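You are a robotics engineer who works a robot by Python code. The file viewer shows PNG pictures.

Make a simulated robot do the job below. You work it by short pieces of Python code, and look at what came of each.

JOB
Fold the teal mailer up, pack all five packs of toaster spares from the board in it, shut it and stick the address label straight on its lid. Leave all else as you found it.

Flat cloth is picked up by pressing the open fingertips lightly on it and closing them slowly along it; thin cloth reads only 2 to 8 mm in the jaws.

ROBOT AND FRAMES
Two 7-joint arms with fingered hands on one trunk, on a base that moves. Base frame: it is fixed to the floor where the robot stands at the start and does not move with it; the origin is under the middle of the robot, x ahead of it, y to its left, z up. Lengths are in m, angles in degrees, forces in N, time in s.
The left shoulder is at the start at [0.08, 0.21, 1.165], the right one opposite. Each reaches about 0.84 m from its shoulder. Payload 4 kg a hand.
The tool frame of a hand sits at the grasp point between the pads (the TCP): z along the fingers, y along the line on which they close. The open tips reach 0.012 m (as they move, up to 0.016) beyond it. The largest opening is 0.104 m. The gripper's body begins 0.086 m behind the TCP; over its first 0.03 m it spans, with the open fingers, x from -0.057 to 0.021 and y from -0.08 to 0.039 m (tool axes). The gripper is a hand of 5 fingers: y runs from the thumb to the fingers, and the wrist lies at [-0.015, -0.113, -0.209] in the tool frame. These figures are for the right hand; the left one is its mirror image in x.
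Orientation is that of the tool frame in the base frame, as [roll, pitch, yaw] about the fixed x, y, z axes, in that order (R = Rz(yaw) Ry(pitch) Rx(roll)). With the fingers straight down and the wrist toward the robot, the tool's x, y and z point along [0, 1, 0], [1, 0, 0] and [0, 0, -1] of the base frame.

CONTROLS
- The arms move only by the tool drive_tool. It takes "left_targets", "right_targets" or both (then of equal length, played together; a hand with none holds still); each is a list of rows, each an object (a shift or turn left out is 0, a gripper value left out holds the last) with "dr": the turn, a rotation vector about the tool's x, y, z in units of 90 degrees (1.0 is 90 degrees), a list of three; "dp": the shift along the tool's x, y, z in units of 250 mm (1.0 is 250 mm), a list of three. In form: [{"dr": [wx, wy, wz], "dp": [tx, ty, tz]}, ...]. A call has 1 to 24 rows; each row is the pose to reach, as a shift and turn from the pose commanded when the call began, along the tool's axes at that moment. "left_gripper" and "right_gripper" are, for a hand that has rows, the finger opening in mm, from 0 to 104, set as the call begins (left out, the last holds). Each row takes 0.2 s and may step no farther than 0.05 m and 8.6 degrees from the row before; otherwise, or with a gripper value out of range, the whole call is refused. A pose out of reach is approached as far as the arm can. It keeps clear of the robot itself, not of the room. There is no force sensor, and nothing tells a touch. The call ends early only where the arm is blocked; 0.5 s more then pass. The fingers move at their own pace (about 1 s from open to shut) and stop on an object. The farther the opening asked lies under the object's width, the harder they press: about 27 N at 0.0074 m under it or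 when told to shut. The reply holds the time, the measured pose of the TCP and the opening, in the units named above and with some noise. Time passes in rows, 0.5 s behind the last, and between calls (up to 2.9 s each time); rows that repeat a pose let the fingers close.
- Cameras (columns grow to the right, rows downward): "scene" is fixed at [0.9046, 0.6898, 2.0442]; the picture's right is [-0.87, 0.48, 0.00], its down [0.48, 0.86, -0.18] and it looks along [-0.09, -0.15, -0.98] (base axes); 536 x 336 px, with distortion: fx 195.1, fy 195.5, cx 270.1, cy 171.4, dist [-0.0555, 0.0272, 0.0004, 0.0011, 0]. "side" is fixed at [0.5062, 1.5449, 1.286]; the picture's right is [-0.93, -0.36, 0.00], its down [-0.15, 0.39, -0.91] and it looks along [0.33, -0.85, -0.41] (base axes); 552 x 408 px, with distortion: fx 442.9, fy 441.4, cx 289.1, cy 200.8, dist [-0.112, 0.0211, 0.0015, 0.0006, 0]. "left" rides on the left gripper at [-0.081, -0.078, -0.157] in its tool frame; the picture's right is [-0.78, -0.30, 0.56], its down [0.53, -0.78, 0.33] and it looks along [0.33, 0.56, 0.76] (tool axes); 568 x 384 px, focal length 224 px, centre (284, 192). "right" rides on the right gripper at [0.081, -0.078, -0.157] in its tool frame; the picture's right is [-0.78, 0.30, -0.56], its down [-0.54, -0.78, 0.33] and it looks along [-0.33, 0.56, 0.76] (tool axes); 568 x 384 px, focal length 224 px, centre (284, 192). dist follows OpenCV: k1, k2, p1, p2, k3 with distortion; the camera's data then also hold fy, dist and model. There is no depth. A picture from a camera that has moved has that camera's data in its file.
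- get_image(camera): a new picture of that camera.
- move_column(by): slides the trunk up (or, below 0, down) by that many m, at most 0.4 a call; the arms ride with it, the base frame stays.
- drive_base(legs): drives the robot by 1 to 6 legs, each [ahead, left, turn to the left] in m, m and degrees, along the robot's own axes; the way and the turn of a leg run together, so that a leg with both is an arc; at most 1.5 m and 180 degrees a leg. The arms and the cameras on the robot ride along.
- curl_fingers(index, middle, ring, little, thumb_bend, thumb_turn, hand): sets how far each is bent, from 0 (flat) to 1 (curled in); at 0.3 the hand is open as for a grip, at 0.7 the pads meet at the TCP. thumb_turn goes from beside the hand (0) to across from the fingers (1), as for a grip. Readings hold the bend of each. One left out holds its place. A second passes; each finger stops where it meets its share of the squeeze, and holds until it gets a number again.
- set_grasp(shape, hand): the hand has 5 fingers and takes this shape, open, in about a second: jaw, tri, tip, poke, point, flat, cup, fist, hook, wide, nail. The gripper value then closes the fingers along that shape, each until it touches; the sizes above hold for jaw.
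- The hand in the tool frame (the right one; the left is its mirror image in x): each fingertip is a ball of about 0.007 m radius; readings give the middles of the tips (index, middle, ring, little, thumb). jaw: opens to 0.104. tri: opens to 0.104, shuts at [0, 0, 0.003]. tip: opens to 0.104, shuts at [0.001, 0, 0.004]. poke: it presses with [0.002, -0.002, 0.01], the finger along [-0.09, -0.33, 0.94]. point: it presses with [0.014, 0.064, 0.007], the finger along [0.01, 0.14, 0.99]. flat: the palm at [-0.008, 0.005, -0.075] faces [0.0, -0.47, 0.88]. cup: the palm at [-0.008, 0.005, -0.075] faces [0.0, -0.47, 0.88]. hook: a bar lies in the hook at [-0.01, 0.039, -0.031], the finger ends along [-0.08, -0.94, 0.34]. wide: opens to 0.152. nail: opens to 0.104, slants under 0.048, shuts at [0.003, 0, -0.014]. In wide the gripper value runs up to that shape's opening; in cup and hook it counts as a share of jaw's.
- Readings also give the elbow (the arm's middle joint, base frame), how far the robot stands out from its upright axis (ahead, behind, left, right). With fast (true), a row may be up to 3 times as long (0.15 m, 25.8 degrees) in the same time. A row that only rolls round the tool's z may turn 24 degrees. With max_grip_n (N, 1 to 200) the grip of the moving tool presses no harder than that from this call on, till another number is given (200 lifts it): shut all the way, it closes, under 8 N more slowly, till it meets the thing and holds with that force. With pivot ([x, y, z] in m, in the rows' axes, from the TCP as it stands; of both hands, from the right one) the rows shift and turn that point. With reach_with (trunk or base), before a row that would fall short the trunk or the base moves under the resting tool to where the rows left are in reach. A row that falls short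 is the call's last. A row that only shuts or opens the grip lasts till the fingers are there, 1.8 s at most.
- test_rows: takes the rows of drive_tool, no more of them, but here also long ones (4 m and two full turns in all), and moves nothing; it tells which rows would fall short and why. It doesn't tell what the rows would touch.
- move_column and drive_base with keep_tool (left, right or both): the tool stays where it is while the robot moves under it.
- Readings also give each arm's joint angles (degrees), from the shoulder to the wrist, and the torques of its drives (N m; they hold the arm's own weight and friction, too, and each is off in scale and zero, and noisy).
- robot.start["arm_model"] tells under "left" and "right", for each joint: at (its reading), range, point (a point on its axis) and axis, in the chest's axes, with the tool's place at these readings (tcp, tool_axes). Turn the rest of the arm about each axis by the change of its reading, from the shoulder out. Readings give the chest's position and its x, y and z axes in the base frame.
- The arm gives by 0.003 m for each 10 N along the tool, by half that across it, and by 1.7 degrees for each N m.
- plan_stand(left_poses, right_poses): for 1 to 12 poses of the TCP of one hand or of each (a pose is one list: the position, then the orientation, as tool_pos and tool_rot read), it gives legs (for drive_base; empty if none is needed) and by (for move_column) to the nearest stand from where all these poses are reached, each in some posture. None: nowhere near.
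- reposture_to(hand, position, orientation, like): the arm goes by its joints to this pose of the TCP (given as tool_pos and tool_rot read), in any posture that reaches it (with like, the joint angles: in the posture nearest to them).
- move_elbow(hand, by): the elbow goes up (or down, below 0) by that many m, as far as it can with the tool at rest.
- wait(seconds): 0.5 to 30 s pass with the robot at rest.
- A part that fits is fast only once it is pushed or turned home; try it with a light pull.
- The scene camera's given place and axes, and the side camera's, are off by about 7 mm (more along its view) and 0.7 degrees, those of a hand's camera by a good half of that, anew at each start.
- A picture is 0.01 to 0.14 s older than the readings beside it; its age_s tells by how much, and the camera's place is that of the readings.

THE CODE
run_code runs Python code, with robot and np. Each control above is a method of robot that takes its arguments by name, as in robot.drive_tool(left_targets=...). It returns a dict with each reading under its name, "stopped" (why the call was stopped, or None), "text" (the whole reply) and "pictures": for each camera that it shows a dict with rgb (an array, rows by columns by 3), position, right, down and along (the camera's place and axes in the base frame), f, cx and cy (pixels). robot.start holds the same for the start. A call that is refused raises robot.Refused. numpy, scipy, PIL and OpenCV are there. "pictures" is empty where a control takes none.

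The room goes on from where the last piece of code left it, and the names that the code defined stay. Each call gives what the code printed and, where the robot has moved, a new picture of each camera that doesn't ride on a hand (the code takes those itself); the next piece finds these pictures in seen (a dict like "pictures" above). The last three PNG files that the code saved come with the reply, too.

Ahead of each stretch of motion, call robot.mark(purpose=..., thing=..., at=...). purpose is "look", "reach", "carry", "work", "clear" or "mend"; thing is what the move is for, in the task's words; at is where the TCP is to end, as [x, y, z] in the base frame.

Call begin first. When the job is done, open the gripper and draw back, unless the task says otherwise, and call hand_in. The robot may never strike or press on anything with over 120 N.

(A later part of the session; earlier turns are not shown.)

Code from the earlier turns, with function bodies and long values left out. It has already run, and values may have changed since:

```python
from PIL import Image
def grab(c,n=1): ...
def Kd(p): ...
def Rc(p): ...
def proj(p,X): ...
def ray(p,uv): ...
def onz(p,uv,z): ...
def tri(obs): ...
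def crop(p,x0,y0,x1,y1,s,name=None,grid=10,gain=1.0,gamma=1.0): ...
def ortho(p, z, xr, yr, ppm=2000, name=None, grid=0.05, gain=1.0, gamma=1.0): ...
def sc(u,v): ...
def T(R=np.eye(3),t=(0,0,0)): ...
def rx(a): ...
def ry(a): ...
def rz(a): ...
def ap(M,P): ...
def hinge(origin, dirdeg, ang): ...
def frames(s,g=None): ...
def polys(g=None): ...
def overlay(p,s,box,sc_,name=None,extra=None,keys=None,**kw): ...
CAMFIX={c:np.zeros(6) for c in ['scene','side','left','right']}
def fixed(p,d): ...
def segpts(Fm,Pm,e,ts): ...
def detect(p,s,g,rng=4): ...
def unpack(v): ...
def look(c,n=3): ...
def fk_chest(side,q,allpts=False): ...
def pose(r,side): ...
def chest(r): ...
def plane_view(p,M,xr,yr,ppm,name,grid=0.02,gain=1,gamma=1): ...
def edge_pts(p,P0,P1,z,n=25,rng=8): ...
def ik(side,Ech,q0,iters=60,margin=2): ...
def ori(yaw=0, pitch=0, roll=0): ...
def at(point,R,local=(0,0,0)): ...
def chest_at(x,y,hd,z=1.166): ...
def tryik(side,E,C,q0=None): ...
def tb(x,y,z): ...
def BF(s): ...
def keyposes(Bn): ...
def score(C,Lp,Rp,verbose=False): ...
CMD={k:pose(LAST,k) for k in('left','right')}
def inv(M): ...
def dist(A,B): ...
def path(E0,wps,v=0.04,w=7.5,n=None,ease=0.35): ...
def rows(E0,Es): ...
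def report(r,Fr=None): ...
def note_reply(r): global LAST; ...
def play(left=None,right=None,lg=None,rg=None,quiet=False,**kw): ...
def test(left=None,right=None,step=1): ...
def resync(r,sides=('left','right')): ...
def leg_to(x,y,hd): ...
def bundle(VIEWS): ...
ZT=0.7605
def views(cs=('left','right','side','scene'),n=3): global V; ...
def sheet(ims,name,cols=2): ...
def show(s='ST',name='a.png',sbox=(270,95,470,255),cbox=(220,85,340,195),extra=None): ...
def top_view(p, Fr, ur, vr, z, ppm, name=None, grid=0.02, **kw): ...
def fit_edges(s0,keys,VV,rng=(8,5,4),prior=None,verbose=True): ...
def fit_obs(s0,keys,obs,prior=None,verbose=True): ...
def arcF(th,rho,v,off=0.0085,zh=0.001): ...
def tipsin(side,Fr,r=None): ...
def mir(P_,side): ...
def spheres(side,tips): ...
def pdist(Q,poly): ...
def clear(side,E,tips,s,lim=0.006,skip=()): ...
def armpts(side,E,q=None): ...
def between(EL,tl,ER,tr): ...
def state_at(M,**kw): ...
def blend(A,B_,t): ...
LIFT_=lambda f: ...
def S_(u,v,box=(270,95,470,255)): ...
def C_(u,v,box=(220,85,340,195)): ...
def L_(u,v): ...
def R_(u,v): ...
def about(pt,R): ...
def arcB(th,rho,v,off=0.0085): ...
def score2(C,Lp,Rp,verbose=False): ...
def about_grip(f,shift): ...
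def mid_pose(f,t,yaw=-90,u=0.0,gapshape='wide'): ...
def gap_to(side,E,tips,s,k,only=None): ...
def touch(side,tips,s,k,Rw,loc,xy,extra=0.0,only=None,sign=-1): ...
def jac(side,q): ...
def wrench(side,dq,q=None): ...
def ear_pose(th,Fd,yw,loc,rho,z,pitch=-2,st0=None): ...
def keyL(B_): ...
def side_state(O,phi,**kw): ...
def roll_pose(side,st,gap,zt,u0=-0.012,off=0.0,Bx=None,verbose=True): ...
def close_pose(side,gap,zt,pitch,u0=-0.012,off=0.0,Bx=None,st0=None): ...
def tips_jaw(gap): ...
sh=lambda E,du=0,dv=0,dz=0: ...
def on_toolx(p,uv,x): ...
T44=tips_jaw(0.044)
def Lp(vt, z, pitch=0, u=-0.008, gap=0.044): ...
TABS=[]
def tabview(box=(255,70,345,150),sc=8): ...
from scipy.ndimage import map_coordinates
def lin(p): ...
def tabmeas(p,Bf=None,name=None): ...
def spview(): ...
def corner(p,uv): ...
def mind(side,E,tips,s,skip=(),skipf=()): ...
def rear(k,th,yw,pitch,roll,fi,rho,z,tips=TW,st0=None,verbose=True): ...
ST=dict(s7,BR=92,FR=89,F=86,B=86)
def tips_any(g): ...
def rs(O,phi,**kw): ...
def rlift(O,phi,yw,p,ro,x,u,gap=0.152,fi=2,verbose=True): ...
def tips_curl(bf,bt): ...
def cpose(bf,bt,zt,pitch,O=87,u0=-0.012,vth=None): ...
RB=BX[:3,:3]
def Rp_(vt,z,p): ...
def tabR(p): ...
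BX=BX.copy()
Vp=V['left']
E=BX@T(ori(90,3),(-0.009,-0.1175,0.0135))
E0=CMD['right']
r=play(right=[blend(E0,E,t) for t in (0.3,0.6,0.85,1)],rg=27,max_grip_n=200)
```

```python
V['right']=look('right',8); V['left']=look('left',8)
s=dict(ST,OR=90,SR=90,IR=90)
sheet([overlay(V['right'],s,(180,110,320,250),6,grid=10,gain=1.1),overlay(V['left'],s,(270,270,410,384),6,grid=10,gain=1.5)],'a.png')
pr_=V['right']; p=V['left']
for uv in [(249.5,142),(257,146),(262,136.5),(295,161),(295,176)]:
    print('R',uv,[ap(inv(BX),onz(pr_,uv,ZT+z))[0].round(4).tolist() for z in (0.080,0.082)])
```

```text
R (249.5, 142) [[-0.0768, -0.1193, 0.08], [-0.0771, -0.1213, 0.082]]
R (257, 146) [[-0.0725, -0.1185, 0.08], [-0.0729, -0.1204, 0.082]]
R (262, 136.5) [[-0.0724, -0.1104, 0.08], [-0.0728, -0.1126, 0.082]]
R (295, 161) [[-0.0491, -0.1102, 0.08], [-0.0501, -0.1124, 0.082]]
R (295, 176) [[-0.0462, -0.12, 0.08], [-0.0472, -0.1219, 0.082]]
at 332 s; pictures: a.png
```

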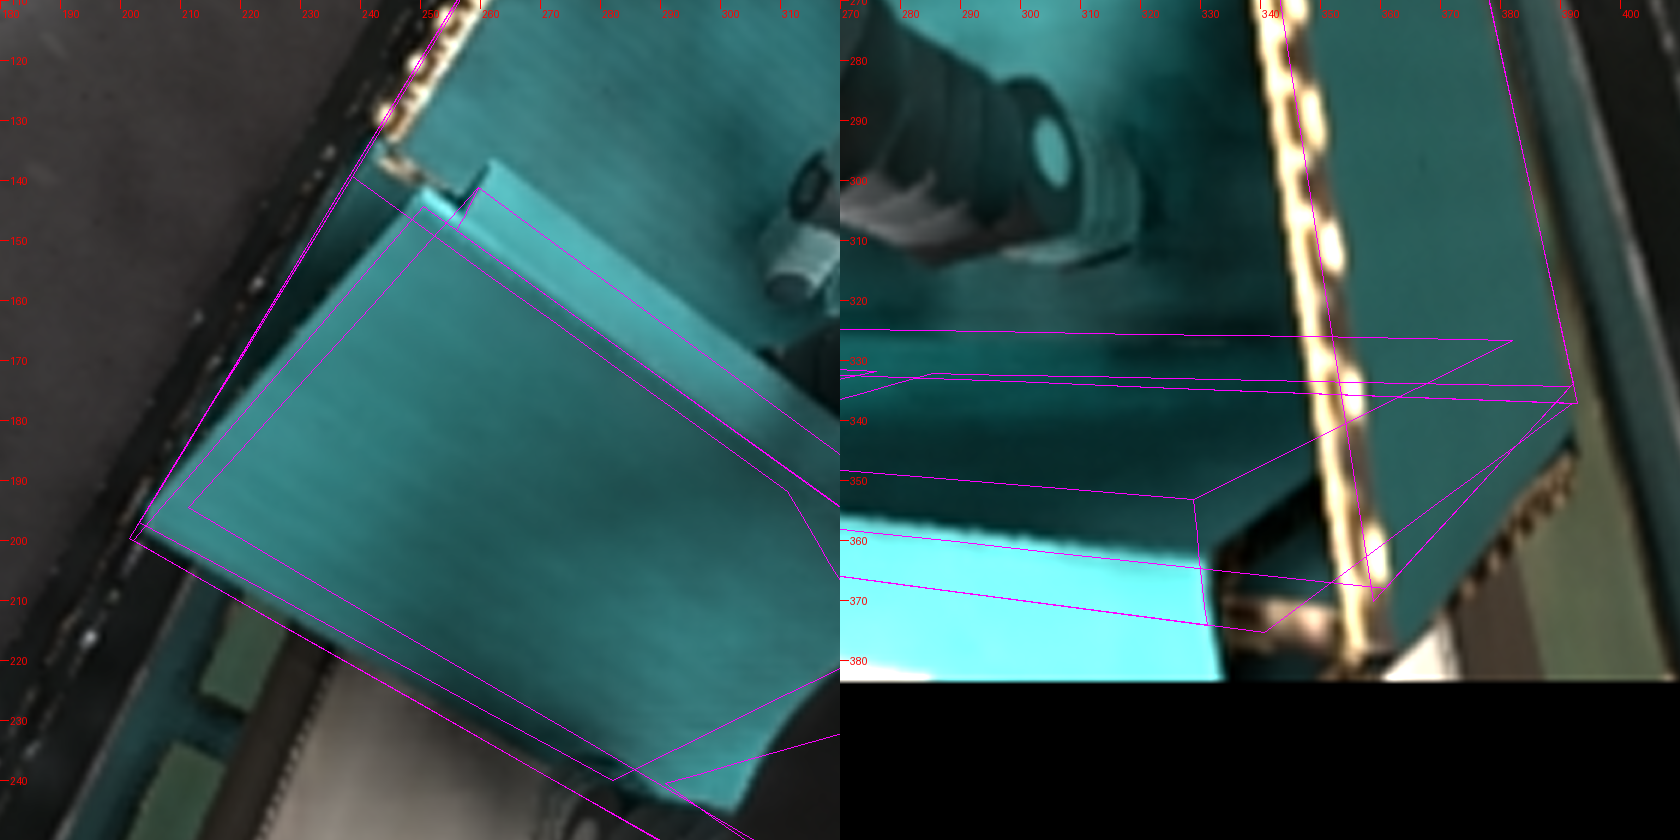

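```python
d=RB@np.array([0.001,0.003,0]); ST['x']+=d[0]; ST['y']+=d[1]; BX=BX.copy(); BX[:3,3]+=d
ST.update(OR=90,SR=90,IR=90)
tm=(T44[0]+T44[1])/2
P=lambda v,z:BX@at((-0.005,v,z),ori(90,3),tm)
E1=P(-0.093,0.03); E2=P(-0.096,0.09); E3=P(-0.1155,0.099); E4=P(-0.116,0.0815)
pr=path(CMD['right'],[E1,E2,E3],v=0.025)+path(E3,[E4],v=0.006)
for E in pr: print(ap(inv(BX)@E,tm)[0].round(3),clear('right',E,T44,ST,0.005))
```

```text
[-0.005 -0.093  0.028] 
[-0.005 -0.094  0.051] 
[-0.005 -0.095  0.077] 
[-0.005 -0.098  0.093] 
[-0.005 -0.115  0.099] 
[-0.005 -0.116  0.095] 
[-0.005 -0.116  0.09 ] SR/middleT:0 IR/middleT:0 SR/indexT:1 IR/indexT:1 OR/middleT:2 OR/indexT:2 IR/ringT:4
[-0.005 -0.116  0.085] SR/middleT:-5 IR/middleT:-5 SR/indexT:-4 IR/indexT:-4 OR/middleT:-2 OR/indexT:-1 IR/ringT:-1
[-0.005 -0.116  0.082] IR/middleT:-8 SR/middleT:-8 SR/indexT:-8 IR/indexT:-8 IR/ringT:-5 SR/ringT:-5 OR/indexT:-3
at 332 s; pictures: none, as the robot has not moved
```

```python
robot.mark(purpose='work',thing='teal mailer (press right wall home)',at=E4[:3,3].tolist())
r=play(right=pr,rg=44)
print(r['right_bend'],tipsin('right',BX).round(4))
V['right']=look('right',8); V['left']=look('left',10); p=V['left']
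sheet([crop(V['right'],200,180,400,380,4.2,grid=20,gain=1.1),crop(V['left'],235,0,325,90,9.3,grid=10,gain=1.1),crop(V['left'],215,95,285,165,12,grid=10,gain=2.6),crop(V['left'],265,65,335,135,12,grid=10,gain=2.0)],'a.png')
```

```text
reply: ["right joints allow a turn about the tool's z of: [240.0, -160.0]"]
left pos [-0.0105  0.0444  0.0118] lag mm [ 2.8 -0.2 11.3] deg 1.4 gap 0.0906 q [14, 26, -10, 61, 42, -90, -96] tq [-1.11, 1.21, -0.49, -0.67, -1.87, 0.05, -0.2]
right pos [-0.0078 -0.1438  0.0902] lag mm [-0.3  1.4  6.4] deg 0.9 gap 0.0436 q [-32, 14, 27, 92, 31, -87, -65] tq [0.3, 3.65, 0.58, 2.94, -0.99, 0.38, 0.07]
t 333.9 stopped None
[0.54, 0.55, 0.53, 0.53, 0.53, 1.0] [[-0.0137 -0.1147  0.0875]
 [ 0.0038 -0.1173  0.0906]
 [ 0.0187 -0.1148  0.0919]
 [ 0.0352 -0.1125  0.1052]
 [-0.0079 -0.1741  0.085 ]]
at 334 s; pictures: scene, side, a.png
```

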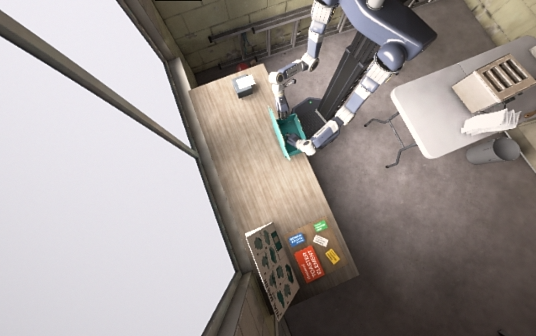

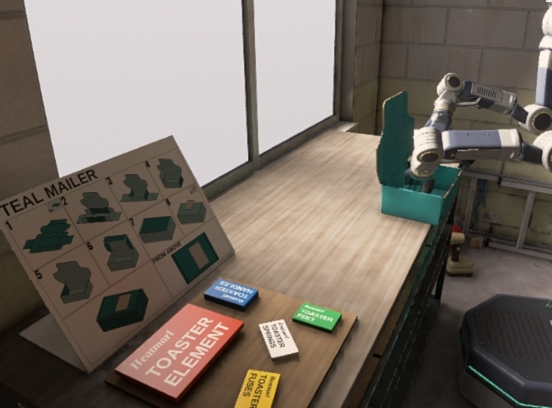

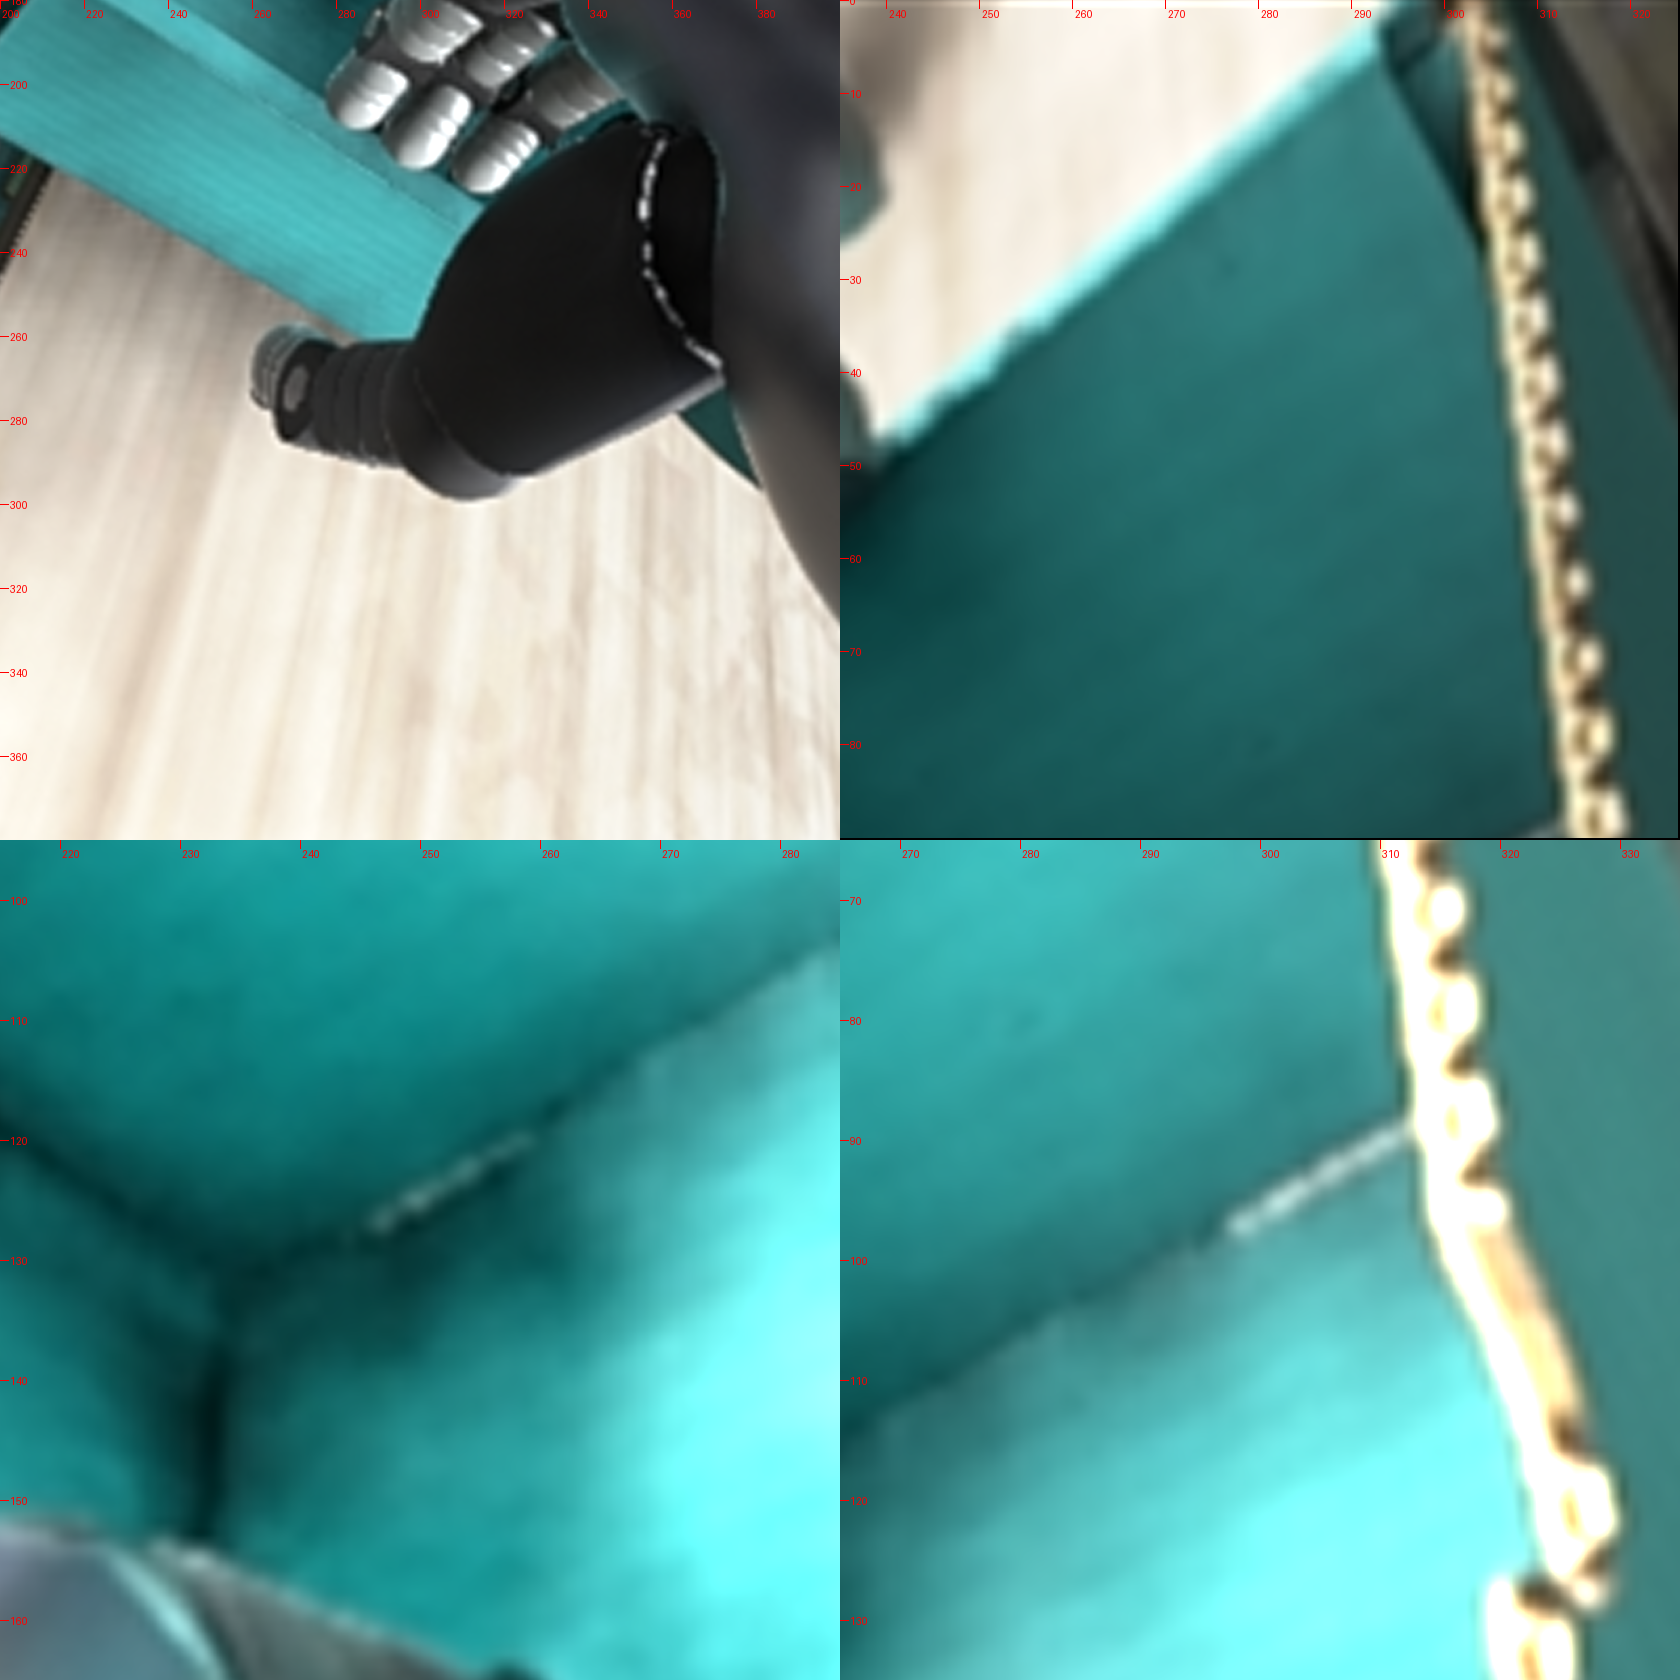

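```python
p=V['left']; q=V['right']
for uv in [(246.5,127),(259,119.7),(298,97.3),(312,89)]:
    print(uv,[ap(inv(BX),onz(p,uv,ZT+z))[0].round(4).tolist() for z in (0.003,0.0045)])
def tabv(p,sg,gain=0.2):
    us=np.arange(-0.075,0.075,0.00025); zs=np.arange(0.014,-0.010,-0.00025)
    U,Z=np.meshgrid(us,zs); uv=proj(p,ap(BX,np.c_[U.ravel(),np.full(U.size,sg*0.113),Z.ravel()]))
    I=lin(p); im=np.stack([map_coordinates(I[...,c],[uv[:,1]-0.5,uv[:,0]-0.5],order=3).reshape(U.shape) for c in range(3)],-1)
    return Image.fromarray(((im/np.median(im[...,1])*gain).clip(0,1)**(1/2.2)*255).astype(np.uint8)).resize((len(us)*2,len(zs)*2),Image.BICUBIC)
old=[t for t in TABS if isinstance(t,dict) and 'position' in t]
print(len(TABS),len(old))
sheet([tabv(p,-1),tabv(Vp,-1),tabv(q,1),crop(q,230,40,430,160,6,grid=20,gain=2.0)],'a.png',1)
```

```text
(246.5, 127) [[0.0498, -0.113, 0.003], [0.0483, -0.1111, 0.0045]]
(259, 119.7) [[0.0279, -0.1129, 0.003], [0.0267, -0.111, 0.0045]]
(298, 97.3) [[-0.0308, -0.1122, 0.003], [-0.0316, -0.1103, 0.0045]]
(312, 89) [[-0.0491, -0.1124, 0.003], [-0.0497, -0.1105, 0.0045]]
9 9
at 334 s; pictures: a.png
```

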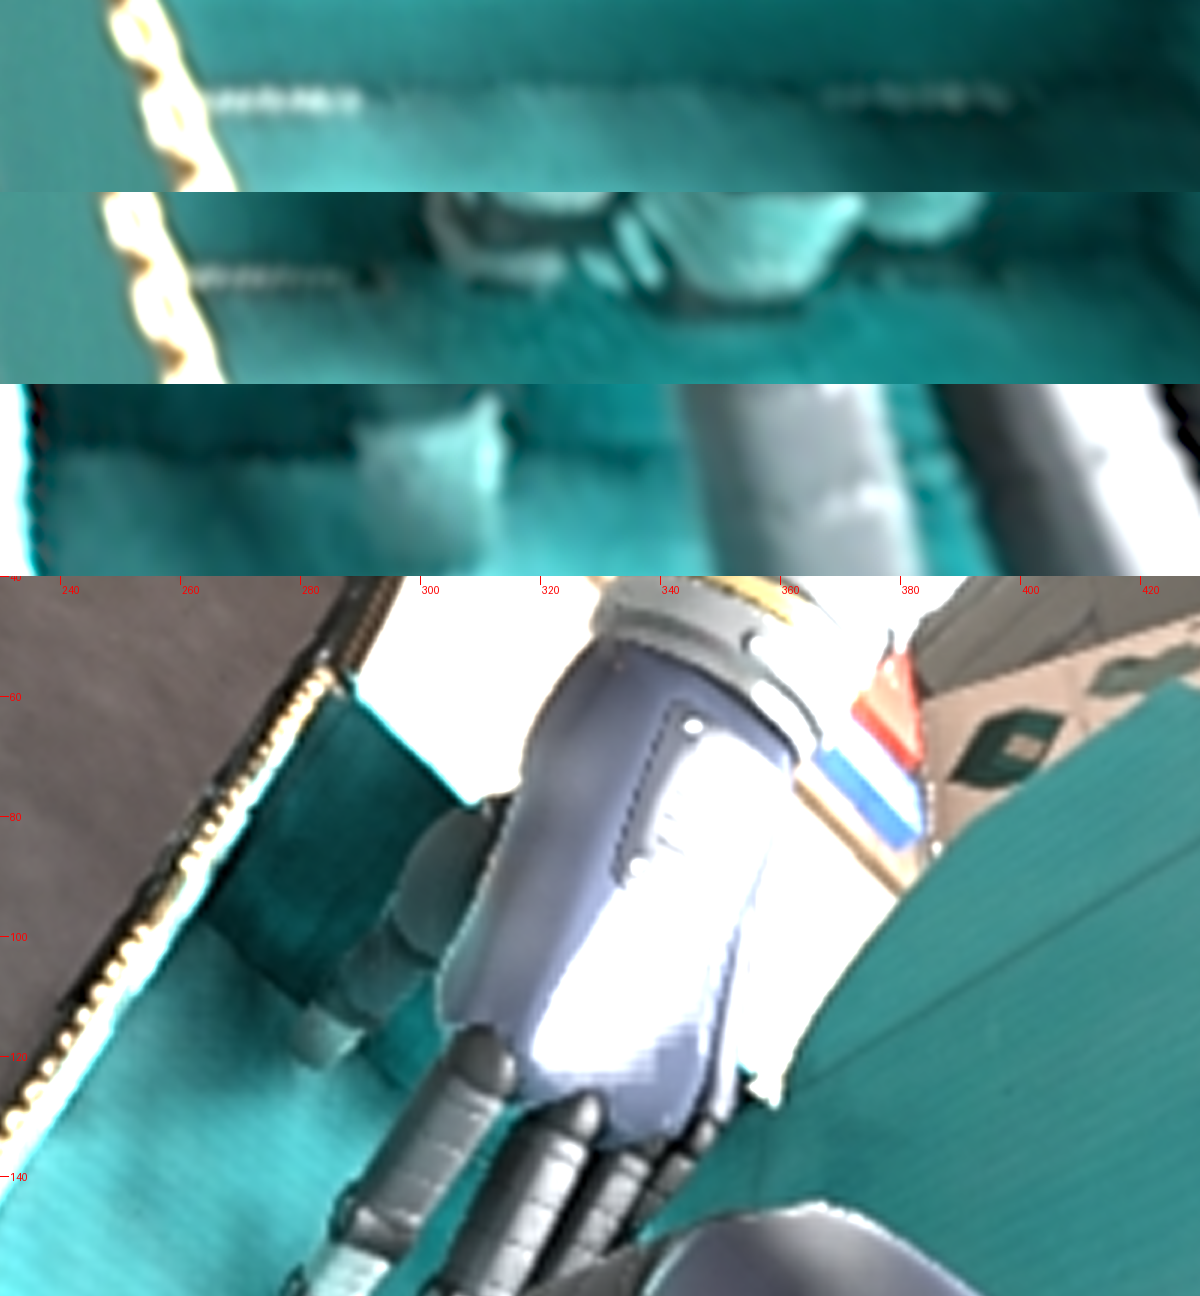

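```python
def amount(p,seg):
    a,b=np.array(seg,float); t=(b-a)/np.linalg.norm(b-a); n=np.array([-t[1],t[0]])
    ss=np.linspace(0.1,0.9,25); ds=np.arange(-4,4.01,0.25)
    uv=a+ss[:,None,None]*(b-a)+ds[None,:,None]*n
    I=lin(p); im=np.stack([map_coordinates(I[...,c],[uv[...,1],uv[...,0]],order=1) for c in range(3)],-1).mean(0)
    edge=np.r_[0:6,-6:0]; k=np.mean(im[edge,0]/im[edge,1]); ex=im[:,0]-k*im[:,1]
    W=onz(p,(a+b)/2,ZT+0.003); dist_=np.linalg.norm(W-p['position'])
    g=im[edge,1].mean()
    return round(float(ex.sum()*0.25/g*dist_/224*1000),3), round(float(g),4)
print('now front',amount(p,[(298,97.3),(311,89.5)]),'rear',amount(p,[(246.5,127),(259,119.7)]))
print('overshoot front',amount(Vp,[(299,95.6),(312,88)]))
ims=[]
for t in TABS:
    print(t['position'].round(3),end=' '); 
    ims.append(crop(t,235,75,325,135,6,grid=20,gain=2.0))
sheet(ims,'a.png',3)
```

```text
now front (2.253, 0.0655) rear (0.573, 0.0107)
overshoot front (1.376, 0.0234)
[0.498 0.227 0.924] [0.499 0.227 0.924] [0.499 0.227 0.924] [0.499 0.227 0.923] [0.499 0.228 0.923] [0.499 0.228 0.923] [0.499 0.228 0.924] [0.499 0.228 0.923] [0.499 0.228 0.924]
at 334 s; pictures: a.png
```

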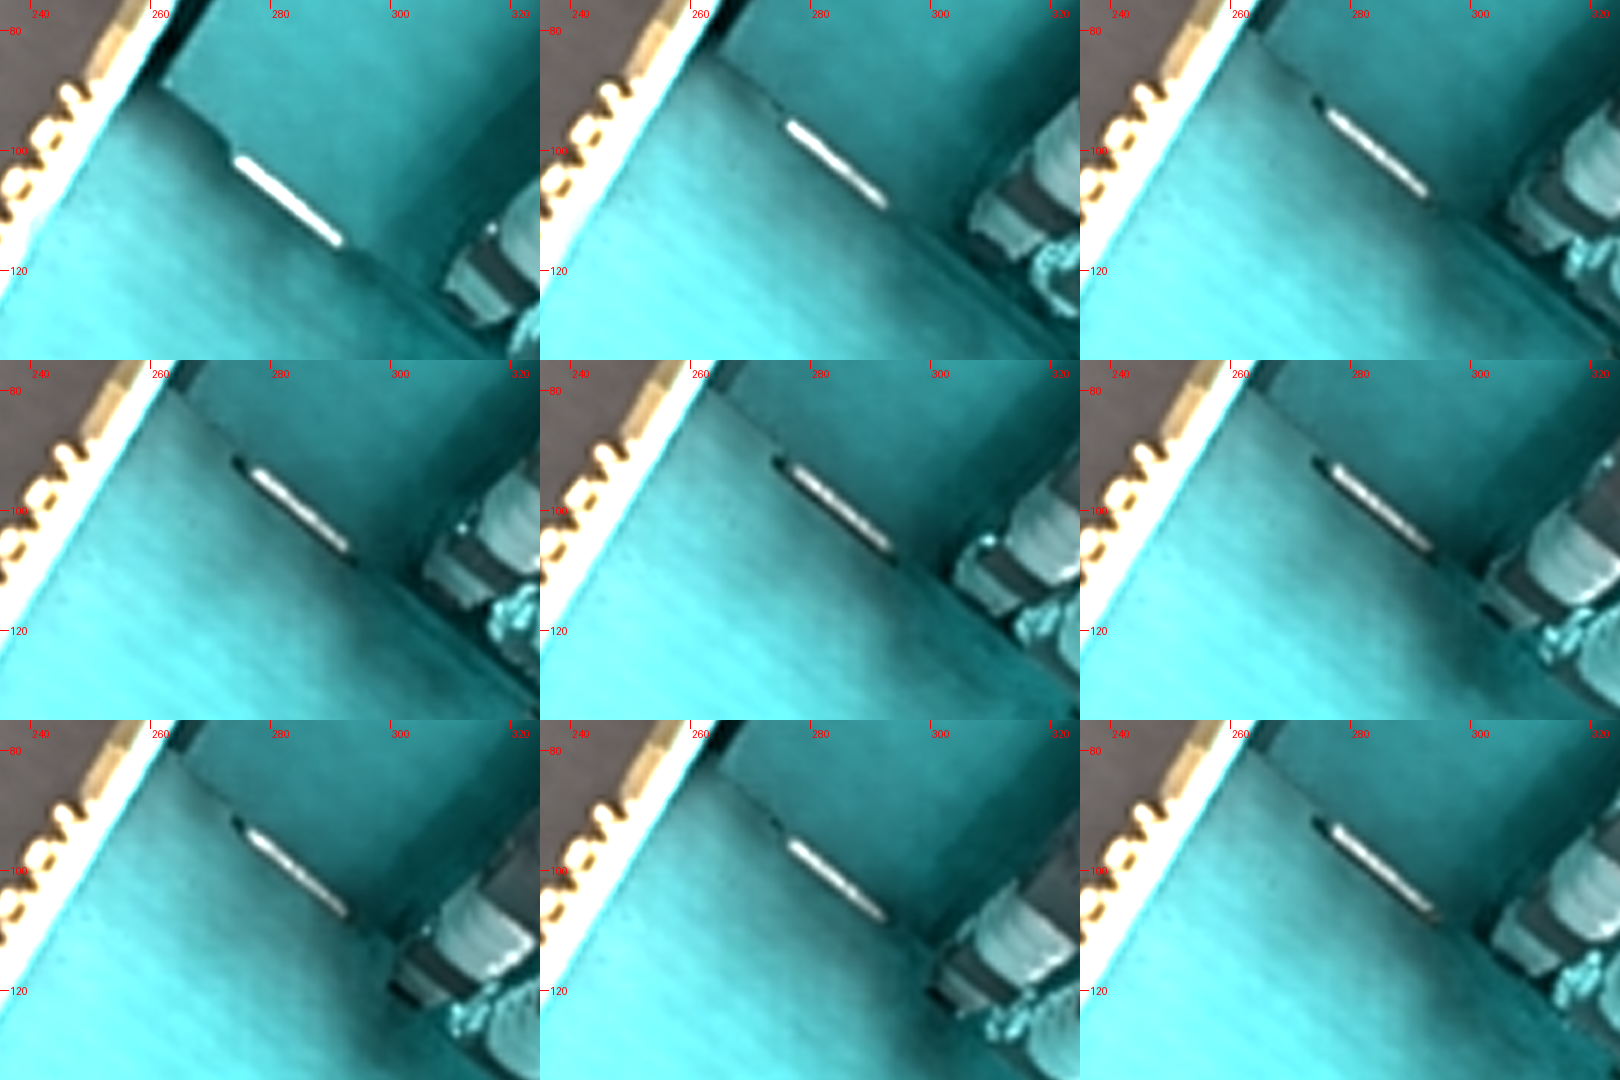

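```python
segs=[[(275,102),(291,115)],[(277,96),(292,109)],[(277,94),(292,107)],[(277,93.5),(292,106)],[(277.5,93),(293,106)],[(278,93.5),(293,106)],[(277,94),(292,107)],[(277,95.5),(292,108)],[(278,93.5),(293,106.5)]]
for t,sg in zip(TABS,segs): print(amount(t,sg),end=' ')
print()
cands={}
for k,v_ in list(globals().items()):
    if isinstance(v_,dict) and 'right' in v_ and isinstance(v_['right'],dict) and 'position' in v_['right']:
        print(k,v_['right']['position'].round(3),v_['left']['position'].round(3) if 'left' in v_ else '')
V['left']=look('left',16); p=V['left']
sheet([crop(p,285,80,325,110,20,grid=5,gain=1.6),crop(Vp,285,80,325,110,20,grid=5,gain=2.6),crop(p,235,110,275,140,20,grid=5,gain=3.5),crop(p,225,305,265,335,20,grid=5,gain=3.5)],'a.png')
```

```text
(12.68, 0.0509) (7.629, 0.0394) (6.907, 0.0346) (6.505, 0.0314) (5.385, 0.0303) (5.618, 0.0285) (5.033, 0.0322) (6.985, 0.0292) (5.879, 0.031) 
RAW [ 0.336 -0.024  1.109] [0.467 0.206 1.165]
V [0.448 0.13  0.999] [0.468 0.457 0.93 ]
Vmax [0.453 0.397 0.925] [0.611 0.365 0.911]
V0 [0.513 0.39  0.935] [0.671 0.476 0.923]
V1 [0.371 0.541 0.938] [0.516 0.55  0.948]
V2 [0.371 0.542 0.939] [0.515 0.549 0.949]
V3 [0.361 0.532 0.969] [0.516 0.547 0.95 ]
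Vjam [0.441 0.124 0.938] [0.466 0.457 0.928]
at 334 s; pictures: a.png
```

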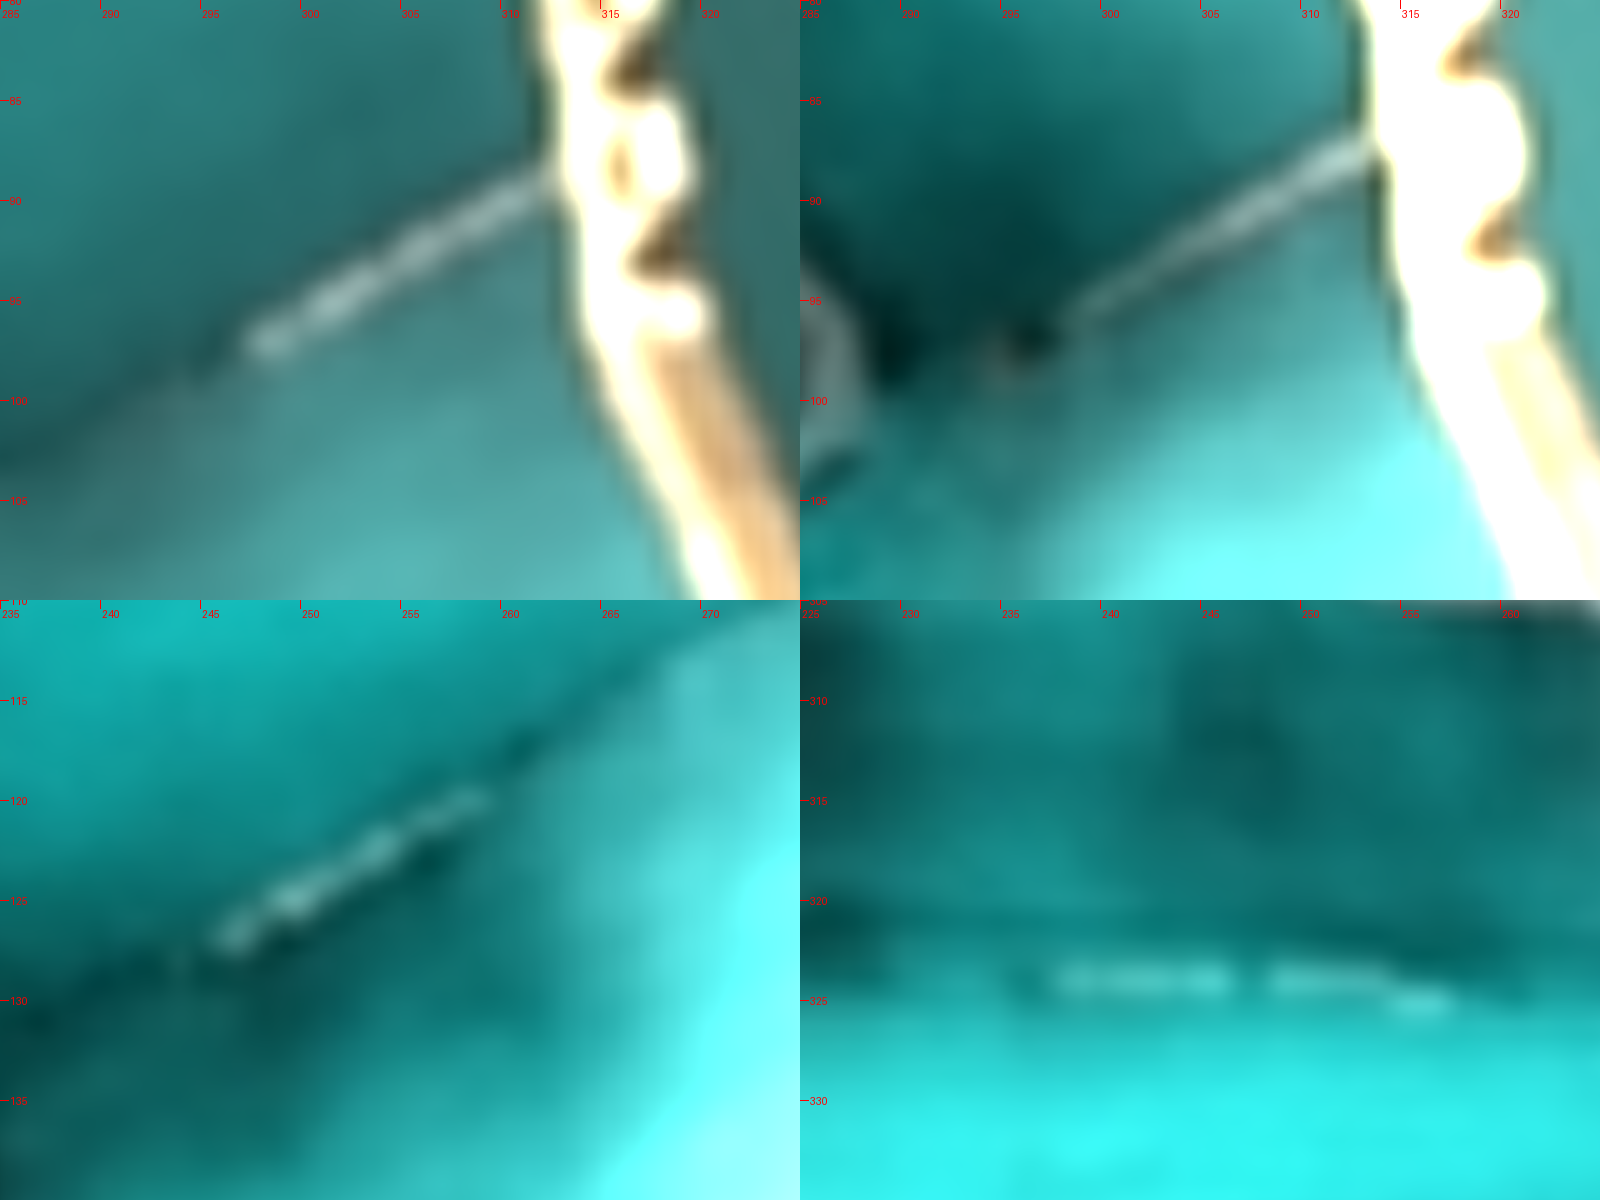

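```python
SD=look('side',16); SC=look('scene',16)
crop(SD,90,260,370,408,6,'a.png',grid=10,gain=1.25)
crop(SC,275,210,365,295,14,'b.png',grid=5,gain=1.0)
print({k:(np.round(v,4) if not isinstance(v,dict) else v) for k,v in CAMFIX.items()})
print(SD['position'],SC['position'])
```

```text
{'scene': array([ 0.0031,  0.0019,  0.0066, -0.001 ,  0.0015,  0.0034]), 'side': array([ 0.0003,  0.0036, -0.0081, -0.0011,  0.0001, -0.0067]), 'left': array([ 0.0073, -0.0024, -0.0016, -0.0002, -0.0018, -0.003 ]), 'right': array([ 0.0016, -0.0042, -0.008 ,  0.0002,  0.0011,  0.0042])}
[0.505  1.551  1.2887] [0.9059 0.6901 2.0406]
at 334 s; pictures: a.png, b.png
```

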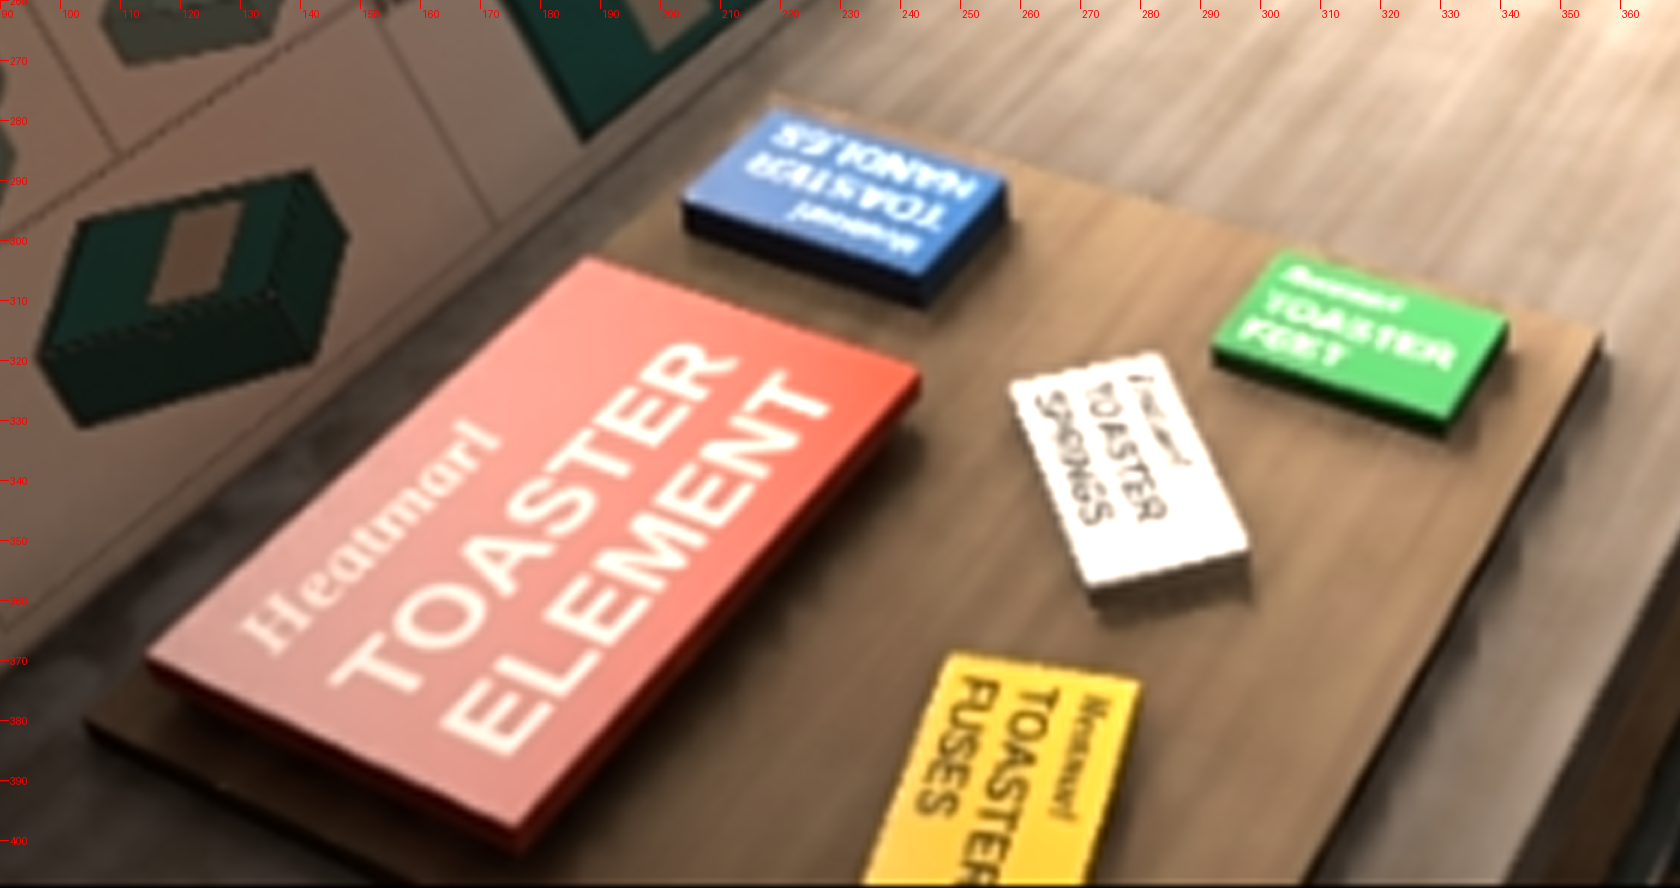

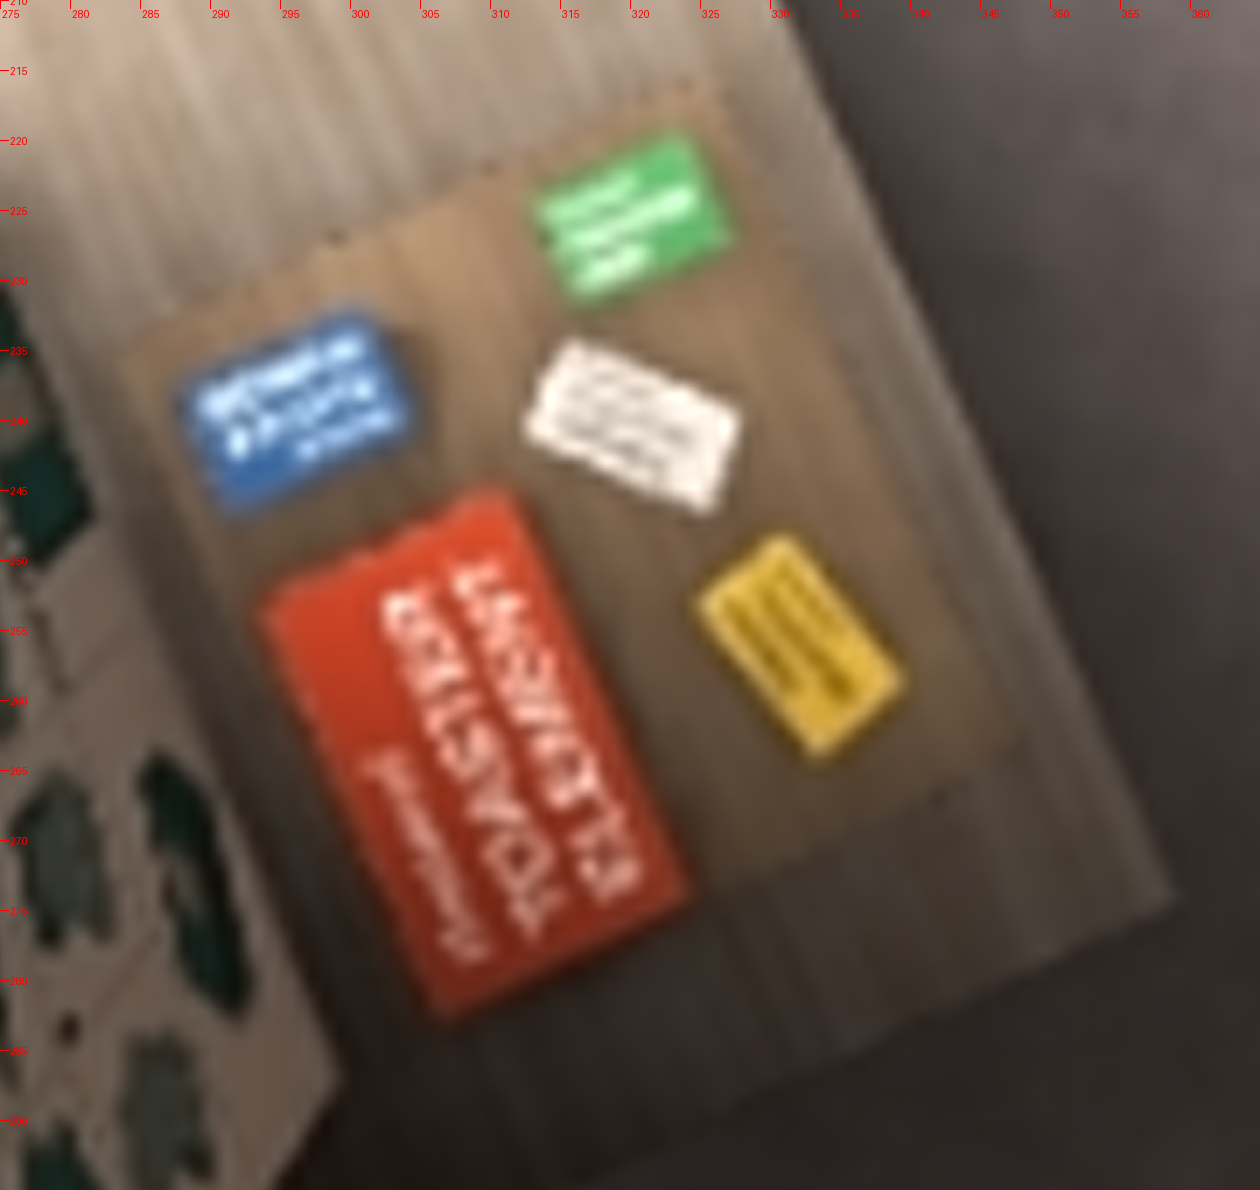

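```python
SD=look('side',30)
sheet([crop(SD,100,350,200,408,8.3,grid=10,gain=2.5),crop(SD,170,300,270,358,8.3,grid=10,gain=1.8),crop(SD,250,300,350,370,8.3,grid=10,gain=1.5),crop(SD,190,265,290,335,8.3,grid=10,gain=1.8)],'a.png')
q=look('right',10); crop(q,340,20,420,110,10,'b.png',grid=10,gain=1.0)
```

```text
at 334 s; pictures: a.png, b.png
```

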